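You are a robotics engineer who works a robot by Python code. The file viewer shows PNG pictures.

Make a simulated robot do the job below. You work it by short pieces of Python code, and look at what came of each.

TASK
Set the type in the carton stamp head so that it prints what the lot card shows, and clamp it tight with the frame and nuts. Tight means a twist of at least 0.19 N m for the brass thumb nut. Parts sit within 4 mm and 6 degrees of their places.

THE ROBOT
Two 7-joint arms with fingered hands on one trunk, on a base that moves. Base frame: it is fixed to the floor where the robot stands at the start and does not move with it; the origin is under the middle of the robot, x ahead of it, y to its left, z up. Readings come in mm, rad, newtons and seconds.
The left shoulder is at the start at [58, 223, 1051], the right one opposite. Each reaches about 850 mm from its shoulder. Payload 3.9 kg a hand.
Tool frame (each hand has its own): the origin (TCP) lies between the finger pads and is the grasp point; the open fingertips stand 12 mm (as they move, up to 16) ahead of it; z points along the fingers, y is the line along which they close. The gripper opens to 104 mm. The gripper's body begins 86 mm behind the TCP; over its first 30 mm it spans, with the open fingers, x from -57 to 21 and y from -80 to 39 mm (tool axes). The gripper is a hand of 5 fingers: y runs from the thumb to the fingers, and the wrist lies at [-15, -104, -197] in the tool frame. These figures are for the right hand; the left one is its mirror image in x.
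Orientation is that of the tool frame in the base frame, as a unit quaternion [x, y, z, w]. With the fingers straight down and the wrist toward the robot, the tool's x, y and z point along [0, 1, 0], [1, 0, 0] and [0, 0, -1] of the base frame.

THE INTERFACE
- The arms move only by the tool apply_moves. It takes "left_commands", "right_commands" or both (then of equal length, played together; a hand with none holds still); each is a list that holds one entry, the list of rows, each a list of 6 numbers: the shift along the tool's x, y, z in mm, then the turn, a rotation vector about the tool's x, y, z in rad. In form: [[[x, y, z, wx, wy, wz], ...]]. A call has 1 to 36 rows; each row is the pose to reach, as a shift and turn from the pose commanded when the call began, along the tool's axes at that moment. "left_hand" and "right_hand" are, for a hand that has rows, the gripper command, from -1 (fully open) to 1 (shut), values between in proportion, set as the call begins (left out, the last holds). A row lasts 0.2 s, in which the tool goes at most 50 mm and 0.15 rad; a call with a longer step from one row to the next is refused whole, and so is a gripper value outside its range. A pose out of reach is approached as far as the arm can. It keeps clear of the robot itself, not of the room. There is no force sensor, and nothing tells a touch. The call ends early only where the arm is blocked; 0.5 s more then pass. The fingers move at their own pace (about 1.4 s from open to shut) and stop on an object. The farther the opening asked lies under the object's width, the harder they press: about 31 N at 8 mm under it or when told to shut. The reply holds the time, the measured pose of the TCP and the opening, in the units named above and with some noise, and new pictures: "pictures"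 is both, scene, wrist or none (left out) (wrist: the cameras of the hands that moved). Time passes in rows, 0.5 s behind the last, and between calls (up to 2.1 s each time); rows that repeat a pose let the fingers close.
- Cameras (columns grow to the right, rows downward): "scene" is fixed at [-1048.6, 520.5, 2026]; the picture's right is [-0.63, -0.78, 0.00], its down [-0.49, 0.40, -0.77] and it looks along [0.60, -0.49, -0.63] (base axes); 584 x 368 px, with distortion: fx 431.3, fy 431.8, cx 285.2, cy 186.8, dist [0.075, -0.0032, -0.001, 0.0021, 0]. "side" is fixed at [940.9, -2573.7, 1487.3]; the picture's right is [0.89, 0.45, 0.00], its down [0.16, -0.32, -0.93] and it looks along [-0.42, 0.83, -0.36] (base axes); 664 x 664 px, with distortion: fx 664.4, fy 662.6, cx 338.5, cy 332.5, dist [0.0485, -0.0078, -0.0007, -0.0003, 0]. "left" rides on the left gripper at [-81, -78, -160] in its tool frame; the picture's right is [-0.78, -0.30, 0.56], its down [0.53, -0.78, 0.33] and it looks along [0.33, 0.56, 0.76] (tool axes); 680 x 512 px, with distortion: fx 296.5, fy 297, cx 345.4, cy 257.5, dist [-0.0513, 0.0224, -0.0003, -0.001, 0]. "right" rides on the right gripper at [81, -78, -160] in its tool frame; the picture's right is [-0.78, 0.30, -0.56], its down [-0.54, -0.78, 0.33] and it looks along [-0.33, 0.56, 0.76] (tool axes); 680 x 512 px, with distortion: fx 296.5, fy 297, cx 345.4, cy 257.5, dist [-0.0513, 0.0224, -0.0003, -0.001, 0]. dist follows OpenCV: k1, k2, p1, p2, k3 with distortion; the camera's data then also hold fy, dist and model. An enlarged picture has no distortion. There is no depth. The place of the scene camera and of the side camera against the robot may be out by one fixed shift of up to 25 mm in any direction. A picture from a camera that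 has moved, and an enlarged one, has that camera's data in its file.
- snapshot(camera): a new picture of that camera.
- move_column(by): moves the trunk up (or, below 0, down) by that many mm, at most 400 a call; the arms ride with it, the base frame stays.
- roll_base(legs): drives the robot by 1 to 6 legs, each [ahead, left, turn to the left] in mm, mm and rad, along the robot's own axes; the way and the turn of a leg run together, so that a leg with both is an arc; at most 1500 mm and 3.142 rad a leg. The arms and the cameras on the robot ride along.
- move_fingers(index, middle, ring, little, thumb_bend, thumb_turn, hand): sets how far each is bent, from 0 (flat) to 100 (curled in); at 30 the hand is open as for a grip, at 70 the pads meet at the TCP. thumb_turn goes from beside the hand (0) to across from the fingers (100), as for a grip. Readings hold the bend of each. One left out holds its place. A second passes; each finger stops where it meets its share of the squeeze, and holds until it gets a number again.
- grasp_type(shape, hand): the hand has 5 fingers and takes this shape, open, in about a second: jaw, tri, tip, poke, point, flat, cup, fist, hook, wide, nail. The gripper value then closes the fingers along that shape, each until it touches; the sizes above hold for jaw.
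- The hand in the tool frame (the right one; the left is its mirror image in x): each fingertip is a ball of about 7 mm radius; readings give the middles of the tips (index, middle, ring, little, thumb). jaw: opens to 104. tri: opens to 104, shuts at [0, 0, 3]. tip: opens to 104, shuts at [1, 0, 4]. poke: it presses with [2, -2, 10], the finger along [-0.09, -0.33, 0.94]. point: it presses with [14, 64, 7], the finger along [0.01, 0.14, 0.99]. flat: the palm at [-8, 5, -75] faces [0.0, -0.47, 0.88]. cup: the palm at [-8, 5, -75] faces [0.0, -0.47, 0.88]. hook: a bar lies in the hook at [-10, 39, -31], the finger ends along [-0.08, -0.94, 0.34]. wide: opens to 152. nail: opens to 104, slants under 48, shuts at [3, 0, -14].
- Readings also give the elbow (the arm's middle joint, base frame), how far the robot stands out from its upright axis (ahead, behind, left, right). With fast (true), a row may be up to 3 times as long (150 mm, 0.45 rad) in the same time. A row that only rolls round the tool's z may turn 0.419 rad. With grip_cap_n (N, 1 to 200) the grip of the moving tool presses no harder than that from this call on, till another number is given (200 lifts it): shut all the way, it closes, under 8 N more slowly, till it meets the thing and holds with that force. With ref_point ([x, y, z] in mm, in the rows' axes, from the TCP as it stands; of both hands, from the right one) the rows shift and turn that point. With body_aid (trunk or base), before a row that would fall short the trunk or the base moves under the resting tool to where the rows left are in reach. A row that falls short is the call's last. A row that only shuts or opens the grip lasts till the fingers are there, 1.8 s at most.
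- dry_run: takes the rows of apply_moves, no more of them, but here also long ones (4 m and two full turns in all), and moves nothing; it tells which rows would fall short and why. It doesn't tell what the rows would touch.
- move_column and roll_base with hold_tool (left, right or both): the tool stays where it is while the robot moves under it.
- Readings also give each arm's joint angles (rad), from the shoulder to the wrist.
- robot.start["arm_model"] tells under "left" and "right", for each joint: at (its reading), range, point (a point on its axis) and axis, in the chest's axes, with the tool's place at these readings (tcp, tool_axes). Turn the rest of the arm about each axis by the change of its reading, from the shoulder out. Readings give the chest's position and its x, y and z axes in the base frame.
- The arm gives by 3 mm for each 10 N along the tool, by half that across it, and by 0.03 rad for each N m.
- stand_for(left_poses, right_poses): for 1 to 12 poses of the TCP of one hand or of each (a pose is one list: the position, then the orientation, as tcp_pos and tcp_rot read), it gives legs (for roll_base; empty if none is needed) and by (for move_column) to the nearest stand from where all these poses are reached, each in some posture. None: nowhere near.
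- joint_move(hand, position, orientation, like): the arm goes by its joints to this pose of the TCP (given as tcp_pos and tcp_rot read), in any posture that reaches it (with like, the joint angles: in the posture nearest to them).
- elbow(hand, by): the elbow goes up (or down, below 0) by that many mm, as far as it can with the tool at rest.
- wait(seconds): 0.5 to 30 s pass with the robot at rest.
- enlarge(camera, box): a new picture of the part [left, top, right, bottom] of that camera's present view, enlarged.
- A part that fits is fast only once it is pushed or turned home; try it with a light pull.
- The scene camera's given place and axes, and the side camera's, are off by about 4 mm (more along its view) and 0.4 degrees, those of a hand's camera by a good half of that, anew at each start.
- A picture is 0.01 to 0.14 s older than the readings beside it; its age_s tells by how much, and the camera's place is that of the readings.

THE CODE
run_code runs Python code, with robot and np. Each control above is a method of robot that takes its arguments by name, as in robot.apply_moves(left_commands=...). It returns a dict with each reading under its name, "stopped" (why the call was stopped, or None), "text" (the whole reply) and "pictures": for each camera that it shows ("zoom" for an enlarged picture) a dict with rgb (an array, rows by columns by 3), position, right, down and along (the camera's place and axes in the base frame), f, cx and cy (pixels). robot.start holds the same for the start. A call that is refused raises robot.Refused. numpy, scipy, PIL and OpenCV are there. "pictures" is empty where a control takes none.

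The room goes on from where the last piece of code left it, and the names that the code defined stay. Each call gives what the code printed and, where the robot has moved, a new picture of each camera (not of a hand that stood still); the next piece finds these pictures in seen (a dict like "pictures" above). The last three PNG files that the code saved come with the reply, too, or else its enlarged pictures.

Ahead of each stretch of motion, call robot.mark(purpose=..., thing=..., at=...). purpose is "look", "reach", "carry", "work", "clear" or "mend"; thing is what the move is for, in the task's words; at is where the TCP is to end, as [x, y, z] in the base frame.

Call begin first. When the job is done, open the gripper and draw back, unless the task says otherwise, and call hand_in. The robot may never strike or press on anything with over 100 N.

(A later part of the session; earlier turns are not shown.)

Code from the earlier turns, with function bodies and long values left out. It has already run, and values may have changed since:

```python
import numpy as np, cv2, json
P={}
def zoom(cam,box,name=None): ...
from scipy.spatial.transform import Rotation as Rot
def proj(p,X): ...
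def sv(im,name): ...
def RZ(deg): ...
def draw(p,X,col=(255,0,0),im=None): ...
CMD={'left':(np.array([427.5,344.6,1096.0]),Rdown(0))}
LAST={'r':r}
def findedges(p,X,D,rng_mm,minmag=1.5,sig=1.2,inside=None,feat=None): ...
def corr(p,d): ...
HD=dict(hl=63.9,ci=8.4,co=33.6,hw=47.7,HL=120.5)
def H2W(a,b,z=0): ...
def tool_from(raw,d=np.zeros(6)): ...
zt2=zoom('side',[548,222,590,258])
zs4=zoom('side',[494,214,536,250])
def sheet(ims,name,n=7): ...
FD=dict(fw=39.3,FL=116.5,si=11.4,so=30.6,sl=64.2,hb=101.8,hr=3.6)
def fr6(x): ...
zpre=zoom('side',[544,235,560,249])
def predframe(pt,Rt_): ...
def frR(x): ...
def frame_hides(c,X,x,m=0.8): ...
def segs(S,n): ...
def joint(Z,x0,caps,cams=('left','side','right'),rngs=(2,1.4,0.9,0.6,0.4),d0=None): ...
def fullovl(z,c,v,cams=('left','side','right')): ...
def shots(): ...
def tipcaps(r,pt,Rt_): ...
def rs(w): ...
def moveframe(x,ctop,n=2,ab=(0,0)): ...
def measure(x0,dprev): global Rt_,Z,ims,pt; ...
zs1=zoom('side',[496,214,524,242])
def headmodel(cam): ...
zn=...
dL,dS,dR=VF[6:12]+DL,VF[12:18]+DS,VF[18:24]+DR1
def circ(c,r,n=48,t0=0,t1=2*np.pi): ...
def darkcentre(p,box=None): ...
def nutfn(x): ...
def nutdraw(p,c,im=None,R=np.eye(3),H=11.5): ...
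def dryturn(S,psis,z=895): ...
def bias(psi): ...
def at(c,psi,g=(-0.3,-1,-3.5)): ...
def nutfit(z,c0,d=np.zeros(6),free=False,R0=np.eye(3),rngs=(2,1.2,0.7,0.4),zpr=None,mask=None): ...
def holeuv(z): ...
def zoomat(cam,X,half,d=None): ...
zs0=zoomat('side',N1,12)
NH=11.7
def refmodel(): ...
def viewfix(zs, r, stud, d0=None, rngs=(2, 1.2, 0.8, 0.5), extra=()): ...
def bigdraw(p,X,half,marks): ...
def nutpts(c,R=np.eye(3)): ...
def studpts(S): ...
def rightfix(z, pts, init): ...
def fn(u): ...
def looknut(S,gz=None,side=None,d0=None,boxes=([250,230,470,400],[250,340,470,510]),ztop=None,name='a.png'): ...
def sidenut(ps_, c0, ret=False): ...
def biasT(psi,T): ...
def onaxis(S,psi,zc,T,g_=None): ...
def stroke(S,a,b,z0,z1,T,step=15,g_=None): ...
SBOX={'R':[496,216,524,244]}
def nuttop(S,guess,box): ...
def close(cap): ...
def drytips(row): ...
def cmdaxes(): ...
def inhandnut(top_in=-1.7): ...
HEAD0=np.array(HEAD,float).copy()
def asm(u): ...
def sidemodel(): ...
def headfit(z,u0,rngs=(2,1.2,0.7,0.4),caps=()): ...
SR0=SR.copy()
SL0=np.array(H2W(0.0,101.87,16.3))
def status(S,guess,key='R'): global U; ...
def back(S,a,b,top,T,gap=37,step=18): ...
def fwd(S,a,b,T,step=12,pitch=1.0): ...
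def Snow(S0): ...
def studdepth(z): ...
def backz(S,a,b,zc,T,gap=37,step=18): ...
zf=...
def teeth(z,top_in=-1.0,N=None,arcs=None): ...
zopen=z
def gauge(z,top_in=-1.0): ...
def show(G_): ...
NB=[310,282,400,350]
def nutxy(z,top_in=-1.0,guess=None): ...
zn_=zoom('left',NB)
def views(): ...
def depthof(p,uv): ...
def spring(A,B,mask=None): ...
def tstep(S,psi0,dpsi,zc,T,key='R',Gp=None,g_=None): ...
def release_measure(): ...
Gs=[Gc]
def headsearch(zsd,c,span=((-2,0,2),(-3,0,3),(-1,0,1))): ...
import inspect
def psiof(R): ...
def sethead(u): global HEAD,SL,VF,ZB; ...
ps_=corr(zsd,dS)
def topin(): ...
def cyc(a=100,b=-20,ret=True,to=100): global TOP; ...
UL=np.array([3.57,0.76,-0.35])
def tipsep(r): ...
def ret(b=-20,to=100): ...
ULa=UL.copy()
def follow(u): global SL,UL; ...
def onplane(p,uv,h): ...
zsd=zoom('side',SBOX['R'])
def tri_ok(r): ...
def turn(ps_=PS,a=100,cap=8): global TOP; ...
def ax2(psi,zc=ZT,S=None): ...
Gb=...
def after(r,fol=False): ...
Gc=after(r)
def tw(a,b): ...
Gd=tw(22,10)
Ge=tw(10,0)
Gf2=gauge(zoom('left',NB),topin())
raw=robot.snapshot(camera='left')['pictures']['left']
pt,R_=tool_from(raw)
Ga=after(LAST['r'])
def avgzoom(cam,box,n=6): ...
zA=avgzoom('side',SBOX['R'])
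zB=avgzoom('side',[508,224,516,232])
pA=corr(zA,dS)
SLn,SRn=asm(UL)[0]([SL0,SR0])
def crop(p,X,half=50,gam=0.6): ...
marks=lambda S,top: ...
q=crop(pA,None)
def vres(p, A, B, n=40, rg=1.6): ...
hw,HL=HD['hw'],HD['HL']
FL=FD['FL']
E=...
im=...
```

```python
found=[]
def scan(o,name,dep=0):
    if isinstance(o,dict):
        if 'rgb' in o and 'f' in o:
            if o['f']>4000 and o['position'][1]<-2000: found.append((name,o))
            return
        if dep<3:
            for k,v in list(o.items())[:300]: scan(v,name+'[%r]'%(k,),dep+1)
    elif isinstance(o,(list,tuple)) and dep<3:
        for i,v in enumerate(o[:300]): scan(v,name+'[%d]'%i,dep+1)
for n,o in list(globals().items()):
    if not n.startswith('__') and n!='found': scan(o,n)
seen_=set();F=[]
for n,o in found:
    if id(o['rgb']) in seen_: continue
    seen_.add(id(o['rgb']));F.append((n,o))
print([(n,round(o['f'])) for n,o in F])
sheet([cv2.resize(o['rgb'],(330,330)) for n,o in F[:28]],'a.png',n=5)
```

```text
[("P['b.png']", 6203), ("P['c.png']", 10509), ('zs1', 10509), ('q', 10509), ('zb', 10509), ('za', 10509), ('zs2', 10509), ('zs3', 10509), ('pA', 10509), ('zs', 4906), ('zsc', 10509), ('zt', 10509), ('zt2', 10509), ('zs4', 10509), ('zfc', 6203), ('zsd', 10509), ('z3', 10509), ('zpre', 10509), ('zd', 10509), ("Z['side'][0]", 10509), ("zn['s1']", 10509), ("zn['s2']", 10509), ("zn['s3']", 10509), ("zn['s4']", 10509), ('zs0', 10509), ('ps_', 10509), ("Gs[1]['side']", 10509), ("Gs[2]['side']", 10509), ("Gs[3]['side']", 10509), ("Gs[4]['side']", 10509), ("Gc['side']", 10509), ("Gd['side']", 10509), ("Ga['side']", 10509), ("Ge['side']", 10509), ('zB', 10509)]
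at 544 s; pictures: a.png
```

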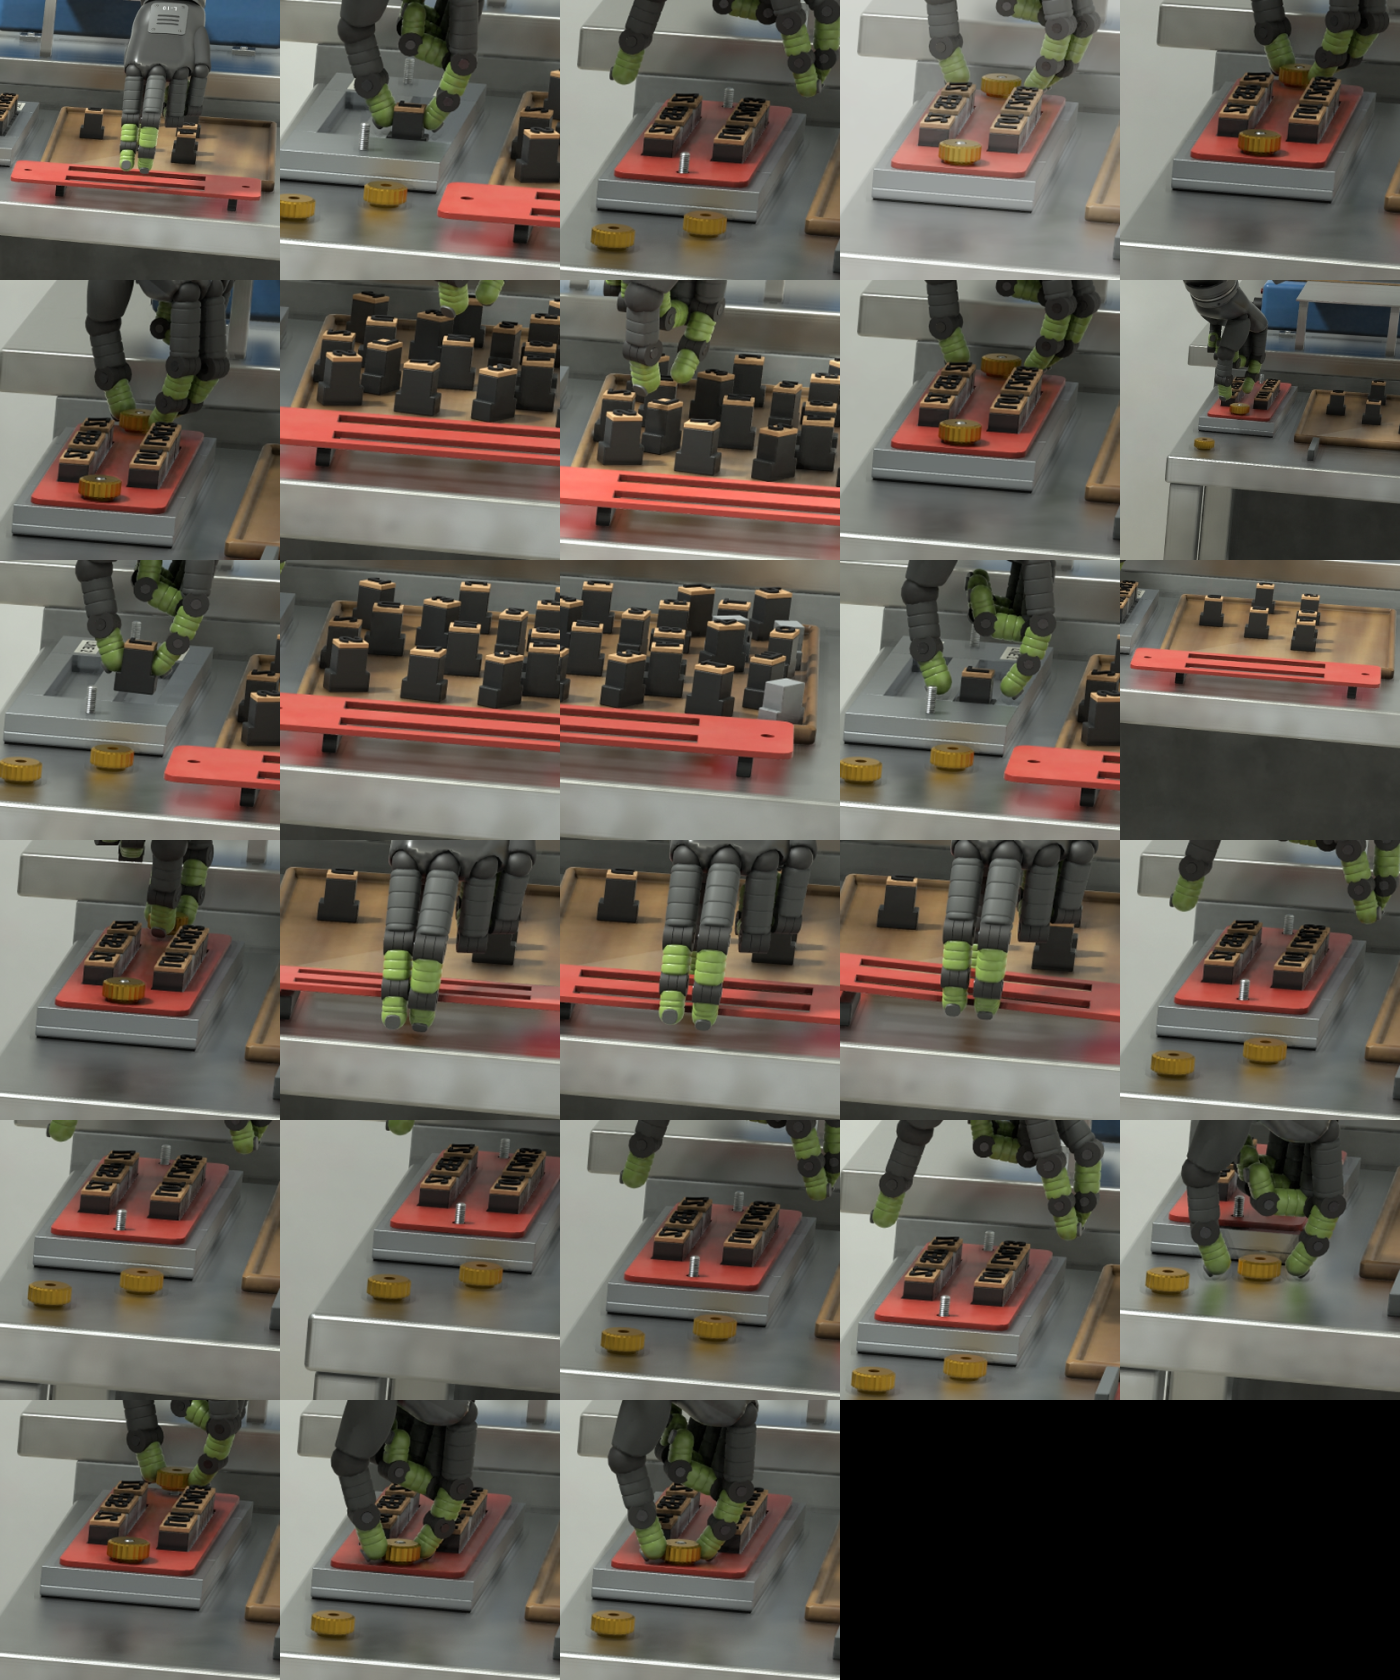

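```python
E={'fFarR':((26,FL,4.13),(33,FL,4.13)),'fFarL':((-16,FL,4.13),(-13,FL,4.13)),'hFar':((43,HL,0),(hw-1,HL,0)),'hFarL':((-hw+1,HL,0),(-42,HL,0)),'fNearTop':((-30,-FL,3.4),(30,-FL,3.4)),'fNearBot':((-30,-FL,0.3),(30,-FL,0.3)),'hNear':((-40,-HL,-0.2),(40,-HL,-0.2))}
ims=[]
for n,o,u0 in [('zs1',zs1,np.zeros(3)),('s1',zn['s1'],np.zeros(3)),('s2',zn['s2'],np.zeros(3)),('s4',zn['s4'],np.zeros(3)),('zs0',zs0,np.zeros(3)),('Gs4',Gs[4]['side'],Gs[4]['u']),('ps_',None,ULa),('zsd',zsd,np.array([0.12,-1.88,0.25])),('now',zA,UL)]:
    p=ps_ if o is None else corr(o,dS);T,R_=asm(u0);Hh=lambda v:T(HEAD0[:3]+RZ(HEAD0[3])@np.array(v,float))
    res={k:vres(p,Hh(a),Hh(b),rg=0.7 if k in('fNearBot',) else 1.3)[0] for k,(a,b) in E.items()}
    print(n,res,'| far',round(res['fFarR']-res['hFar'],2),'near',round(res['fNearTop']-res['hNear'],2))
    if n in('s1','now'): ims+=[bigdraw(crop(p,None),Hh((38,FL,2)),45,[]),bigdraw(crop(p,None),Hh((32,-FL,2)),55,[])]
sheet(ims,'a.png',n=2)
```

```text
zs1 {'fFarR': 0.04, 'fFarL': 0.28, 'hFar': -0.52, 'hFarL': -0.1, 'fNearTop': 0.39, 'fNearBot': -0.16, 'hNear': 0.03} | far 0.56 near 0.36
s1 {'fFarR': 0.03, 'fFarL': 0.23, 'hFar': -0.51, 'hFarL': -0.07, 'fNearTop': 0.39, 'fNearBot': -0.14, 'hNear': 0.04} | far 0.54 near 0.35
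code207:10: RuntimeWarning: invalid value encountered in scalar divide
  return round(float((hs[a:b+1]*gr[a:b+1]).sum()/gr[a:b+1].sum()),2),round(float(gr.max()),1),X
s2 {'fFarR': 0.02, 'fFarL': 0.2, 'hFar': nan, 'hFarL': -0.06, 'fNearTop': 0.39, 'fNearBot': -0.13, 'hNear': 0.04} | far nan near 0.35
s4 {'fFarR': 0.06, 'fFarL': 0.26, 'hFar': -0.44, 'hFarL': -0.03, 'fNearTop': 0.42, 'fNearBot': -0.09, 'hNear': 0.06} | far 0.5 near 0.36
zs0 {'fFarR': -0.78, 'fFarL': 0.23, 'hFar': -0.5, 'hFarL': 0.07, 'fNearTop': 0.61, 'fNearBot': -0.08, 'hNear': -0.02} | far -0.28 near 0.63
Gs4 {'fFarR': 1.23, 'fFarL': 1.09, 'hFar': 0.75, 'hFarL': 1.22, 'fNearTop': 0.58, 'fNearBot': -0.31, 'hNear': 1.07} | far 0.48 near -0.49
ps_ {'fFarR': -0.13, 'fFarL': 0.09, 'hFar': -0.57, 'hFarL': -0.06, 'fNearTop': -0.39, 'fNearBot': -0.58, 'hNear': 0.1} | far 0.44 near -0.49
zsd {'fFarR': -0.12, 'fFarL': 0.19, 'hFar': -0.3, 'hFarL': -0.04, 'fNearTop': -0.43, 'fNearBot': -0.55, 'hNear': 0.09} | far 0.18 near -0.52
now {'fFarR': -0.14, 'fFarL': -0.14, 'hFar': -0.49, 'hFarL': -0.08, 'fNearTop': -0.41, 'fNearBot': -0.56, 'hNear': 0.1} | far 0.35 near -0.51
at 544 s; pictures: a.png
```

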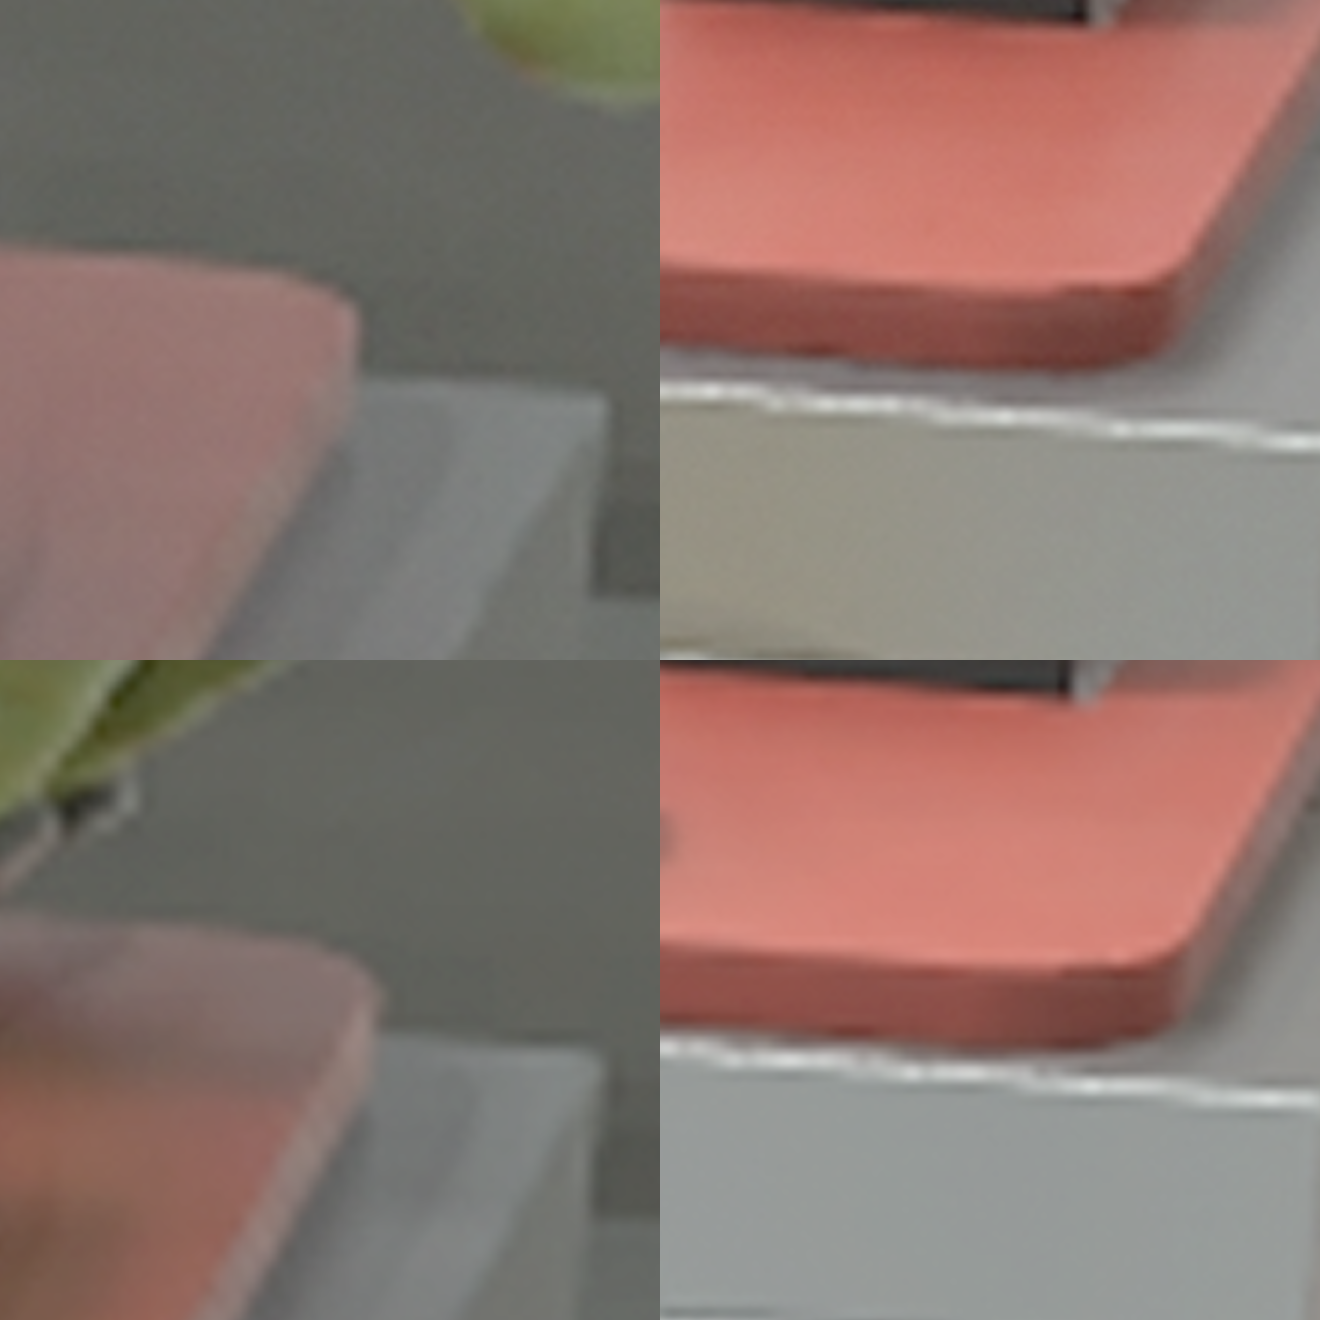

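```python
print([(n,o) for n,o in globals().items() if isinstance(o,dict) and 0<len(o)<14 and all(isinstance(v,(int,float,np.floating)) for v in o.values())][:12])
def HH(u0,v): return asm(u0)[0](HEAD0[:3]+RZ(HEAD0[3])@np.array(v,float))
p1=crop(corr(zn['s1'],dS),None);p2=crop(pA,None)
def wide(p,X,half,hh):
    u,v=proj(p,np.array([X],float))[0];k=660/half;M=np.array([[k,0,660-k*u],[0,k,hh/2-k*v]]);return cv2.warpAffine(p['rgb'],M,(1320,hh),flags=cv2.INTER_CUBIC)
sv(np.vstack([wide(p1,HH(np.zeros(3),(0,-102,8)),200,520),wide(p2,HH(UL,(0,-102,8)),200,520)]),'a.png')
sv(np.vstack([cv2.resize(zs4['rgb'][130:450,0:500],None,fx=2.64,fy=2.64,interpolation=cv2.INTER_CUBIC)[:, :1320],cv2.resize(zt2['rgb'][330:520,164:664],None,fx=2.64,fy=2.64,interpolation=cv2.INTER_CUBIC)[:, :1320]]),'b.png')
```

```text
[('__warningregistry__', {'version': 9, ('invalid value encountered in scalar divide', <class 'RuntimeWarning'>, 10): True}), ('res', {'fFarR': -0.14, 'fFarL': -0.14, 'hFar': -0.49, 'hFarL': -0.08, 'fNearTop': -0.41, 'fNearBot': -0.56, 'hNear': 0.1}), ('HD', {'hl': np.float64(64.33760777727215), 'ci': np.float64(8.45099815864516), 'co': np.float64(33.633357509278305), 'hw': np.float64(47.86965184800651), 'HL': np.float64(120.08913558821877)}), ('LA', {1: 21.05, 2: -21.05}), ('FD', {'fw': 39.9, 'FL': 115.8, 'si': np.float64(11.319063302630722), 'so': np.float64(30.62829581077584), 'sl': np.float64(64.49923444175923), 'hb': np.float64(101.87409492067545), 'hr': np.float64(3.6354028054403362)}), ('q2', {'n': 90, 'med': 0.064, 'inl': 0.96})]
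at 544 s; pictures: a.png, b.png
```

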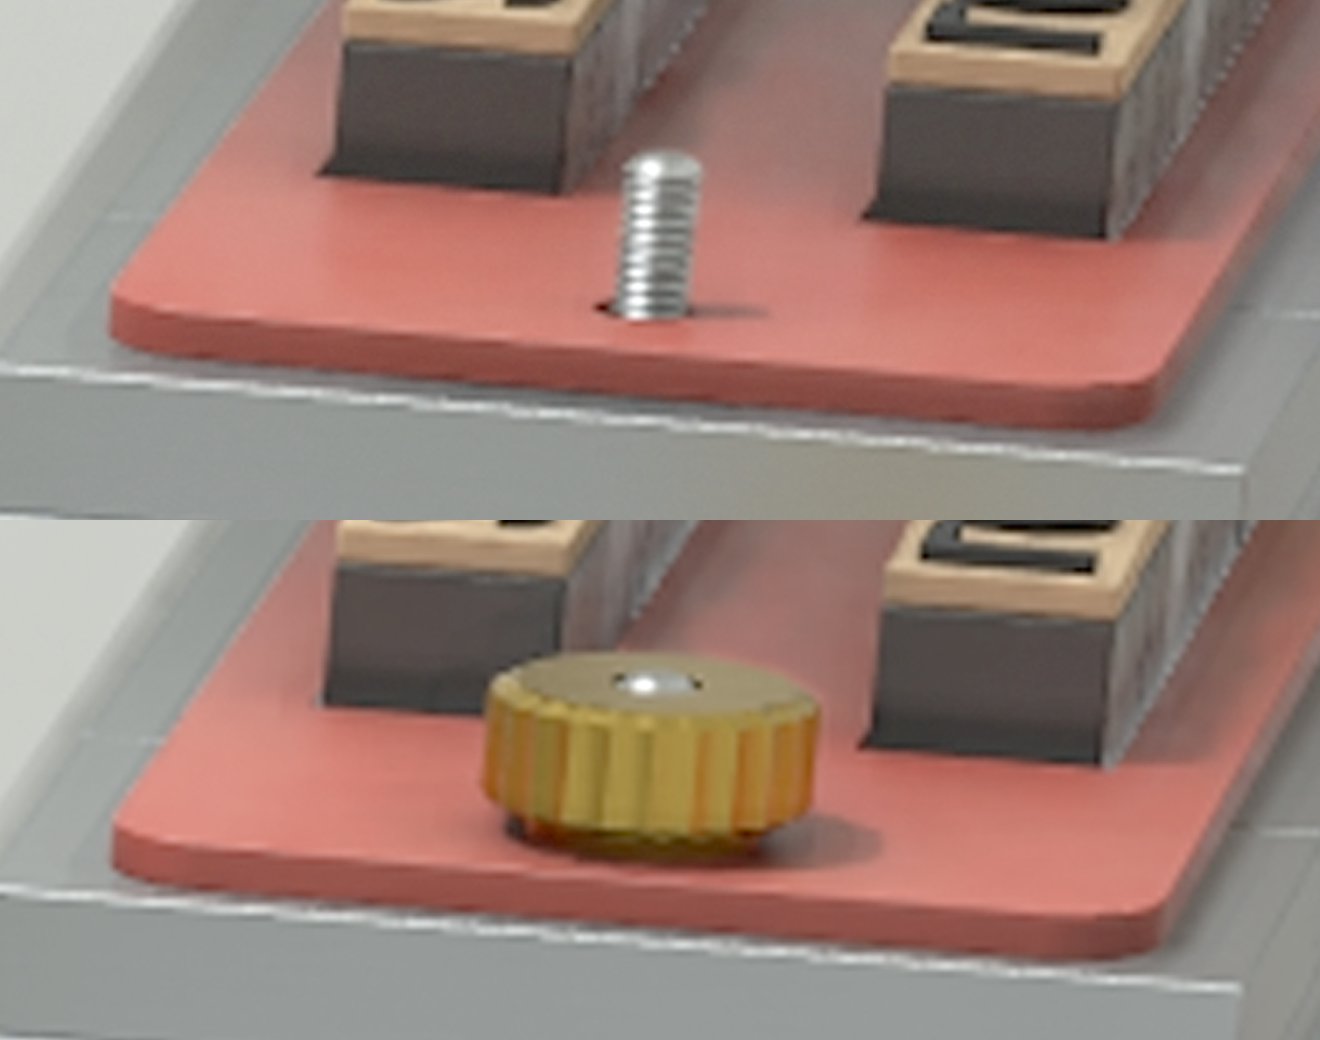

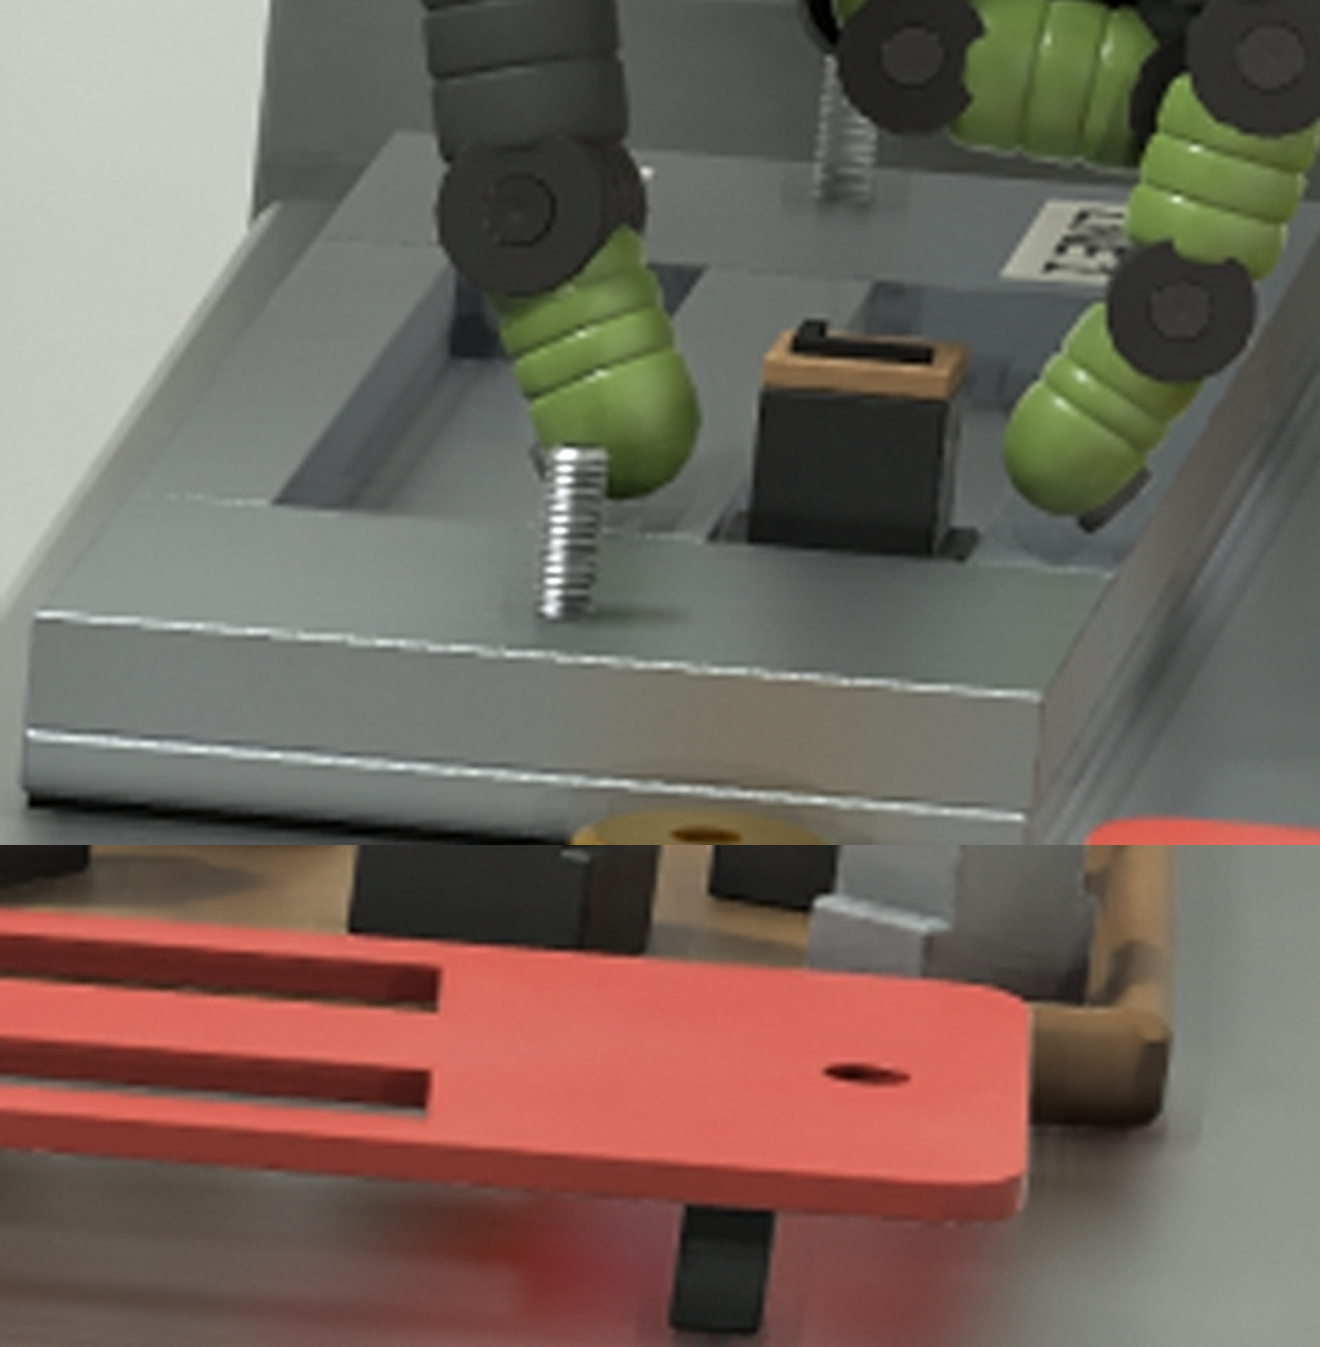

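```python
rec=[]
def scan2(o,name,dep=0):
    if isinstance(o,dict):
        if 'ph' in o and 'tip' in o: rec.append((name,o));return
        if 'rgb' in o: return
        if dep<2:
            for k,v in list(o.items())[:50]: scan2(v,name+'[%r]'%(k,),dep+1)
    elif isinstance(o,(list,tuple)) and dep<2:
        for i,v in enumerate(o[:50]): scan2(v,name+'[%d]'%i,dep+1)
for n,o in list(globals().items()):
    if not n.startswith('__') and n not in('rec','found'): scan2(o,n)
for n,o in rec:
    ex=''
    if 'z' in o: pt,R_=tool_from(o['z']);ex=(pt.round(1),round(psiof(R_),1))
    print(n,o['ph'],o['amp'],o['tip'],o['ih'],o.get('u',np.zeros(0)).round(2),ex)
# hand pictures of the right nut that are still in the session
hp=[]
def scan3(o,name,dep=0):
    if isinstance(o,dict):
        if 'rgb' in o and 'f' in o:
            if 1900<o['f']<2600 and o['position'][1]>-500 and 1040<o['position'][2]<1070 and 'position' in o:
                pt,R_=tool_from(o)
                if abs(pt[0]-368)<12 and abs(pt[1]-100)<25 and pt[2]<903: hp.append((name,o,pt,psiof(R_)))
            return
        if dep<3:
            for k,v in list(o.items())[:100]: scan3(v,name+'[%r]'%(k,),dep+1)
    elif isinstance(o,(list,tuple)) and dep<3:
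        for i,v in enumerate(o[:100]): scan3(v,name+'[%d]'%i,dep+1)
for n,o in list(globals().items()):
    if not n.startswith('__') and n not in('rec','found','hp'): scan3(o,n)
print([(n,pt.round(1).tolist(),round(a)) for n,o,pt,a in hp])
```

```text
G0 5.93 18.9 -3.52 [-0.16  0.18 -2.  ] [] 
G1 1.2 19.0 -3.34 [ 0.94 -0.29 -2.  ] [] 
Gs[0] 5.01 17.1 0.66 [ 0.35 -0.47 -1.01] [] 
Gs[1] 4.36 16.2 0.62 [-0.84 -0.17 -1.  ] [-0.14 -7.14 -0.58] (array([368. ,  92.5, 895.8]), np.float64(33.4))
Gs[2] 1.56 16.6 0.65 [-1.94 -0.16 -1.  ] [ 0.37 -7.61 -0.52] (array([368. ,  93. , 896.5]), np.float64(21.3))
Gs[3] 11.6 16.1 0.71 [ 4.69 -0.21 -1.02] [ 0.06 -6.76 -0.73] (array([368.7,  87.7, 895.8]), np.float64(9.3))
Gs[4] 5.7 15.1 0.76 [ 4.21  5.35 -0.95] [-0.63  9.89 -1.76] (array([371.5,  89.1, 896.8]), np.float64(-3.4))
G_ 5.59 4.2 0.08 [-4.59  0.72  2.  ] [] 
H_ 2.17 14.5 0.63 [-3.98  1.14 -1.  ] [] 
Gn 3.47 16.2 0.67 [-1.5   1.37 -0.99] [] 
Gb 6.28 18.8 0.23 [ 1.3   0.24 -0.01] [] 
Gc 5.32 6.4 0.23 [2.   1.12 0.01] [-2.17 -7.84  1.05] 
Go 14.8 18.5 -1.52 [ 2.66 -2.53 -1.  ] [] 
Gd 5.87 8.8 0.18 [1.19 0.76 0.02] [-2.16 -7.9   1.08] 
Gr 11.58 18.6 0.62 [-2.27  5.38 21.1 ] [] 
G2 0.92 17.1 -3.36 [-1.33  0.22 -1.7 ] [] 
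HIST[0][0] 4.49 18.1 -3.07 [ 0.61 -0.8  -1.9 ] [] 
Ga 5.62 18.1 0.21 [1.85 0.97 0.03] [-1.6  -8.04  0.78] 
Ge 6.2 19.1 0.11 [0.97 1.11 0.04] [-1.71 -8.    0.87] 
Gf 5.67 17.9 0.2 [ 1.32  0.49 -0.99] [] 
Gf2 5.62 18.2 0.22 [1.84 0.96 0.03] [] 
[('zf', [367.8, 94.1, 895.7], -35), ('zopen', [366.8, 94.8, 895.8], 35), ("Gs[1]['z']", [368.0, 92.5, 895.8], 33), ("Gs[2]['z']", [368.0, 93.0, 896.5], 21), ("Gs[3]['z']", [368.7, 87.7, 895.8], 9), ("Gs[4]['z']", [371.5, 89.1, 896.8], -3), ('zn_', [367.2, 96.0, 894.5], -1)]
at 544 s; pictures: none, as the robot has not moved
```

```python
ims=[]
for n,o in [('zf',zf),('zopen',zopen),('zn_',zn_),('Gs1',Gs[1]['z']),('Gs3',Gs[3]['z']),('Gs4',Gs[4]['z'])]:
    G_=gauge(o,-1.0);print(n,show(G_));ims.append(G_['im'][60:460,100:550])
sheet(ims,'a.png',n=3)
zl=zoom('left',NB);sv(np.hstack([cv2.resize(zopen['rgb'][140:340,200:400],(660,660),interpolation=cv2.INTER_CUBIC),cv2.resize(zl['rgb'][140:340,200:400],(660,660),interpolation=cv2.INTER_CUBIC)]),'b.png')
```

```text
zf {'ph': 5.48, 'amp': 18.2, 'tip': 0.56, 'ih': array([-1.4 , -1.07, -1.  ]), 'fit': {'n': 99, 'med': 0.04, 'inl': 0.93}}
zopen {'ph': 6.21, 'amp': 16.1, 'tip': 0.58, 'ih': array([-0.55, -0.78, -1.  ]), 'fit': {'n': 108, 'med': 0.044, 'inl': 0.98}}
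zn_ {'ph': 2.28, 'amp': 14.8, 'tip': 0.66, 'ih': array([-3.97,  1.12, -1.  ]), 'fit': {'n': 93, 'med': 0.07, 'inl': 0.97}}
Gs1 {'ph': 4.36, 'amp': 16.2, 'tip': 0.62, 'ih': array([-0.84, -0.17, -1.  ]), 'fit': {'n': 92, 'med': 0.045, 'inl': 0.98}}
Gs3 {'ph': 11.6, 'amp': 16.1, 'tip': 0.71, 'ih': array([ 4.69, -0.21, -1.02]), 'fit': {'n': 79, 'med': 0.031, 'inl': 0.96}}
Gs4 {'ph': 5.7, 'amp': 15.1, 'tip': 0.76, 'ih': array([ 4.21,  5.35, -0.95]), 'fit': {'n': 39, 'med': 0.054, 'inl': 0.95}}
at 544 s; pictures: a.png, b.png
```

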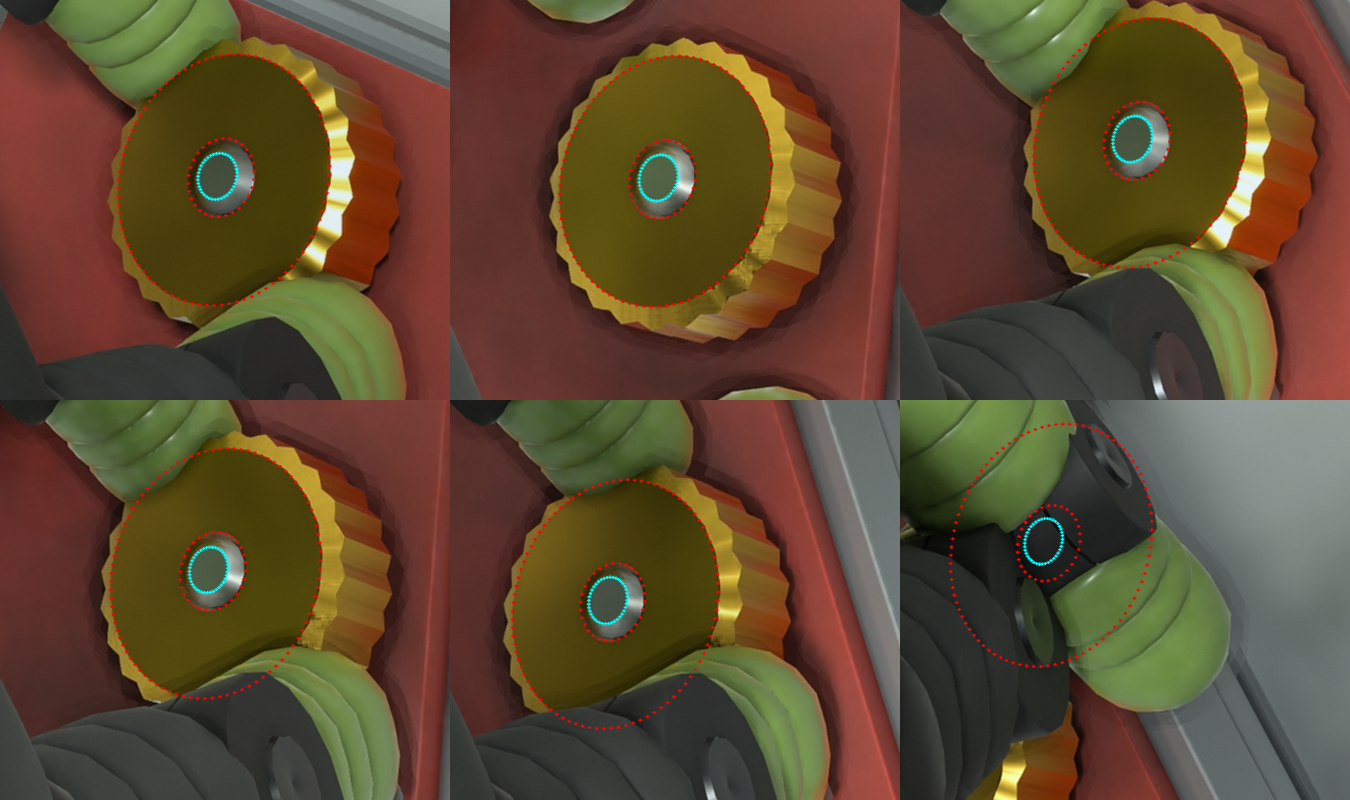

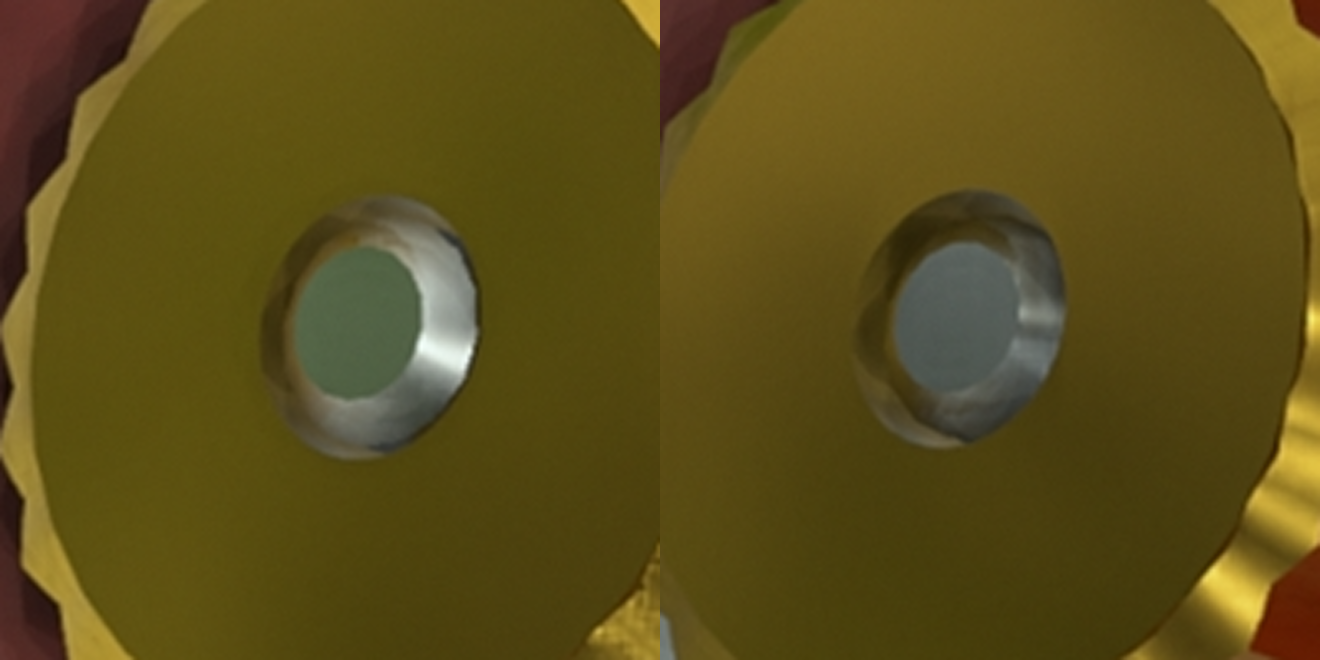

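```python
rows=[]
for n,G_,psi in [('open',Gb,22),('closed',Gc,22),('12',Gd,10),('22',Ge,0),('rel',Gf2,0)]:
    W=G_['W'];sh=int(round((psi)*300/60));row=np.zeros((45,420,3),np.uint8);row[:,sh:sh+300]=W;rows.append(cv2.resize(row,None,fx=3,fy=3,interpolation=cv2.INTER_CUBIC));rows.append(np.zeros((6,1260,3),np.uint8))
sv((np.clip((np.vstack(rows)/255.)**0.7*1.2,0,1)*255).astype(np.uint8),'a.png')
sheet([G_['im'][90:420,150:500] for G_ in (Gb,Gc,Gd,Ge)],'b.png',n=4)
```

```text
at 544 s; pictures: a.png, b.png
```

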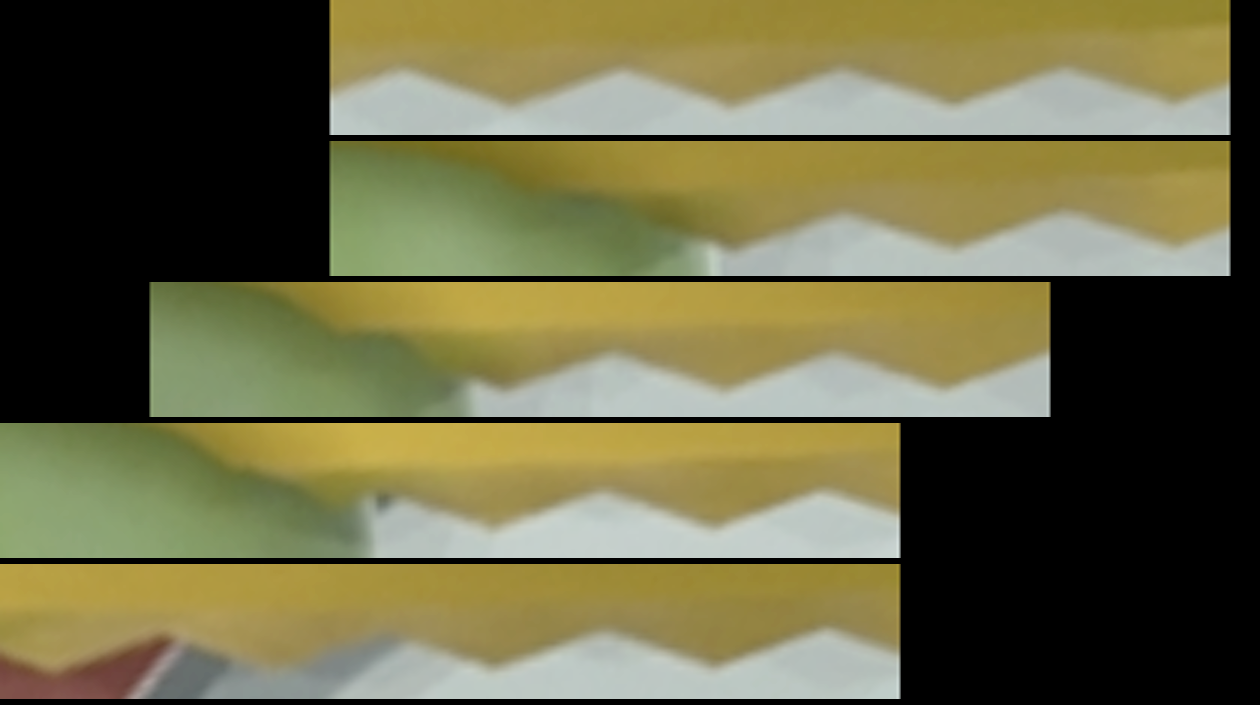

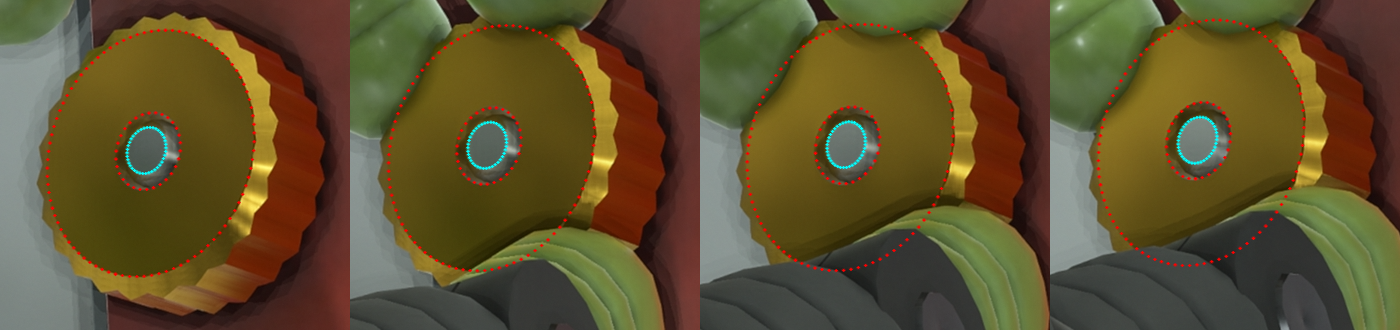

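```python
zT=zoom('side',[535,216,563,244]);pT=crop(corr(zT,dS),None)
sv(cv2.resize(pT['rgb'][100:430],None,fx=2,fy=2,interpolation=cv2.INTER_CUBIC),'a.png')
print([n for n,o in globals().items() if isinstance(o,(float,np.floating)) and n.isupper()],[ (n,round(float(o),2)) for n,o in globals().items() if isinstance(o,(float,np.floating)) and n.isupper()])
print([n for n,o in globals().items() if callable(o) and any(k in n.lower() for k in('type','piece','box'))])
```

```text
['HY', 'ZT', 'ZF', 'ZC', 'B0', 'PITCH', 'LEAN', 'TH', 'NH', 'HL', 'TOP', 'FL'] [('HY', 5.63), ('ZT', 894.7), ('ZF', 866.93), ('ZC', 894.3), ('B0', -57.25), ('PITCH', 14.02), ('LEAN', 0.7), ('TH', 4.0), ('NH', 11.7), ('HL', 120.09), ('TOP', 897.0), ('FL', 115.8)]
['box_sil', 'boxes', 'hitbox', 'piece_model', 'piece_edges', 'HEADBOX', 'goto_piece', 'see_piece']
at 544 s; pictures: a.png
```

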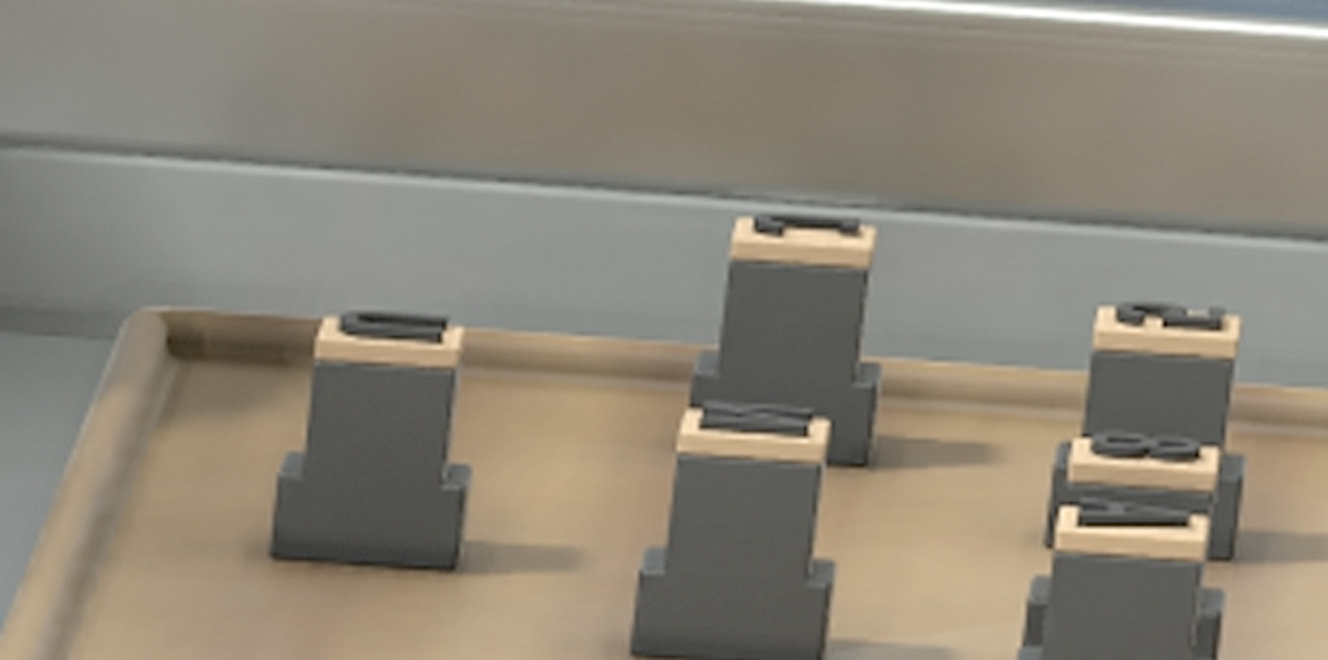

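```python
def prof(p,u0,a0,a1,b,hs,n=25):
    A=np.linspace(a0,a1,n);X=np.array([[HH(u0,(a,b,0)) for a in A]])+hs[:,None,None]*np.array([0,0,1.])
    uv=proj(p,X.reshape(-1,3)).reshape(len(hs),n,2).astype(np.float32);return cv2.remap(p['rgb'].astype(np.float32),uv[...,0],uv[...,1],cv2.INTER_CUBIC)
def peaks(W,hs,thr=1.0):
    m=W.mean(1);gr=np.linalg.norm(np.gradient(np.sqrt(np.maximum(m,0)*255),axis=0),axis=1);o=[]
    for i in range(1,len(hs)-1):
        if gr[i]>thr and gr[i]>=gr[i-1] and gr[i]>gr[i+1]:
            o.append((round(float(hs[i]+0.5*(gr[i-1]-gr[i+1])/(gr[i-1]-2*gr[i]+gr[i+1])*(hs[1]-hs[0])),2),round(float(gr[i]),1)))
    return o
hs=np.arange(24,-16,-0.1);ims=[]
for n,p,u0 in [('zs4',corr(zs4,dS),np.zeros(3)),('zpre',corr(zpre,dS),np.zeros(3)),('s1',corr(zn['s1'],dS),np.zeros(3)),('ps_',ps_,ULa),('now',pA,UL)]:
    W=prof(p,u0,17,27,-64.3,hs);print(n,peaks(W,hs,1.2))
    ims.append(cv2.resize((np.clip(prof(p,u0,5,38,-64.3,hs,110)/255,0,1)**0.6*255).astype(np.uint8),(264,800)))
sv(np.hstack(ims),'a.png')
```

```text
zs4 [(22.27, 2.3), (22.06, 2.4), (21.23, 5.5), (20.36, 16.8), (19.2, 4.6), (18.62, 31.9), (17.7, 9.7), (15.44, 12.3), (14.42, 3.6), (3.25, 1.5), (2.61, 1.9), (0.3, 2.6), (-0.39, 16.2), (-12.01, 2.4), (-12.65, 17.8), (-13.41, 16.1), (-14.09, 2.1)]
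zpre []
s1 [(23.57, 12.2), (22.49, 9.6), (22.34, 9.4), (21.57, 33.8), (20.3, 24.9), (19.31, 4.8), (18.55, 29.7), (17.59, 12.3), (15.33, 13.6), (14.28, 3.7), (7.48, 1.6), (7.02, 2.0), (6.58, 1.5), (4.03, 14.8), (2.6, 2.1), (2.25, 1.8), (-7.71, 11.8), (-9.01, 2.0), (-10.72, 3.6), (-11.31, 11.5), (-12.66, 17.2), (-13.49, 14.1), (-14.17, 2.0)]
ps_ [(23.46, 9.3), (22.17, 11.3), (21.43, 33.3), (20.16, 25.7), (19.1, 4.3), (18.38, 31.7), (17.45, 12.5), (15.18, 13.5), (14.07, 4.3), (6.8, 1.8), (6.38, 1.9), (3.39, 15.9), (2.14, 1.6), (1.67, 1.4), (0.92, 1.2), (-8.49, 12.6), (-11.36, 3.6), (-12.15, 11.6), (-12.69, 16.7), (-13.53, 12.7), (-14.2, 2.2)]
now [(23.44, 9.3), (22.32, 13.2), (21.38, 30.7), (20.19, 24.7), (18.99, 5.2), (18.41, 34.1), (17.5, 12.8), (15.25, 12.6), (14.21, 4.6), (6.79, 2.1), (3.38, 18.3), (2.05, 1.6), (1.11, 1.2), (0.61, 1.2), (-8.48, 13.7), (-12.66, 19.0), (-13.5, 14.6), (-14.12, 2.3)]
at 544 s; pictures: a.png
```

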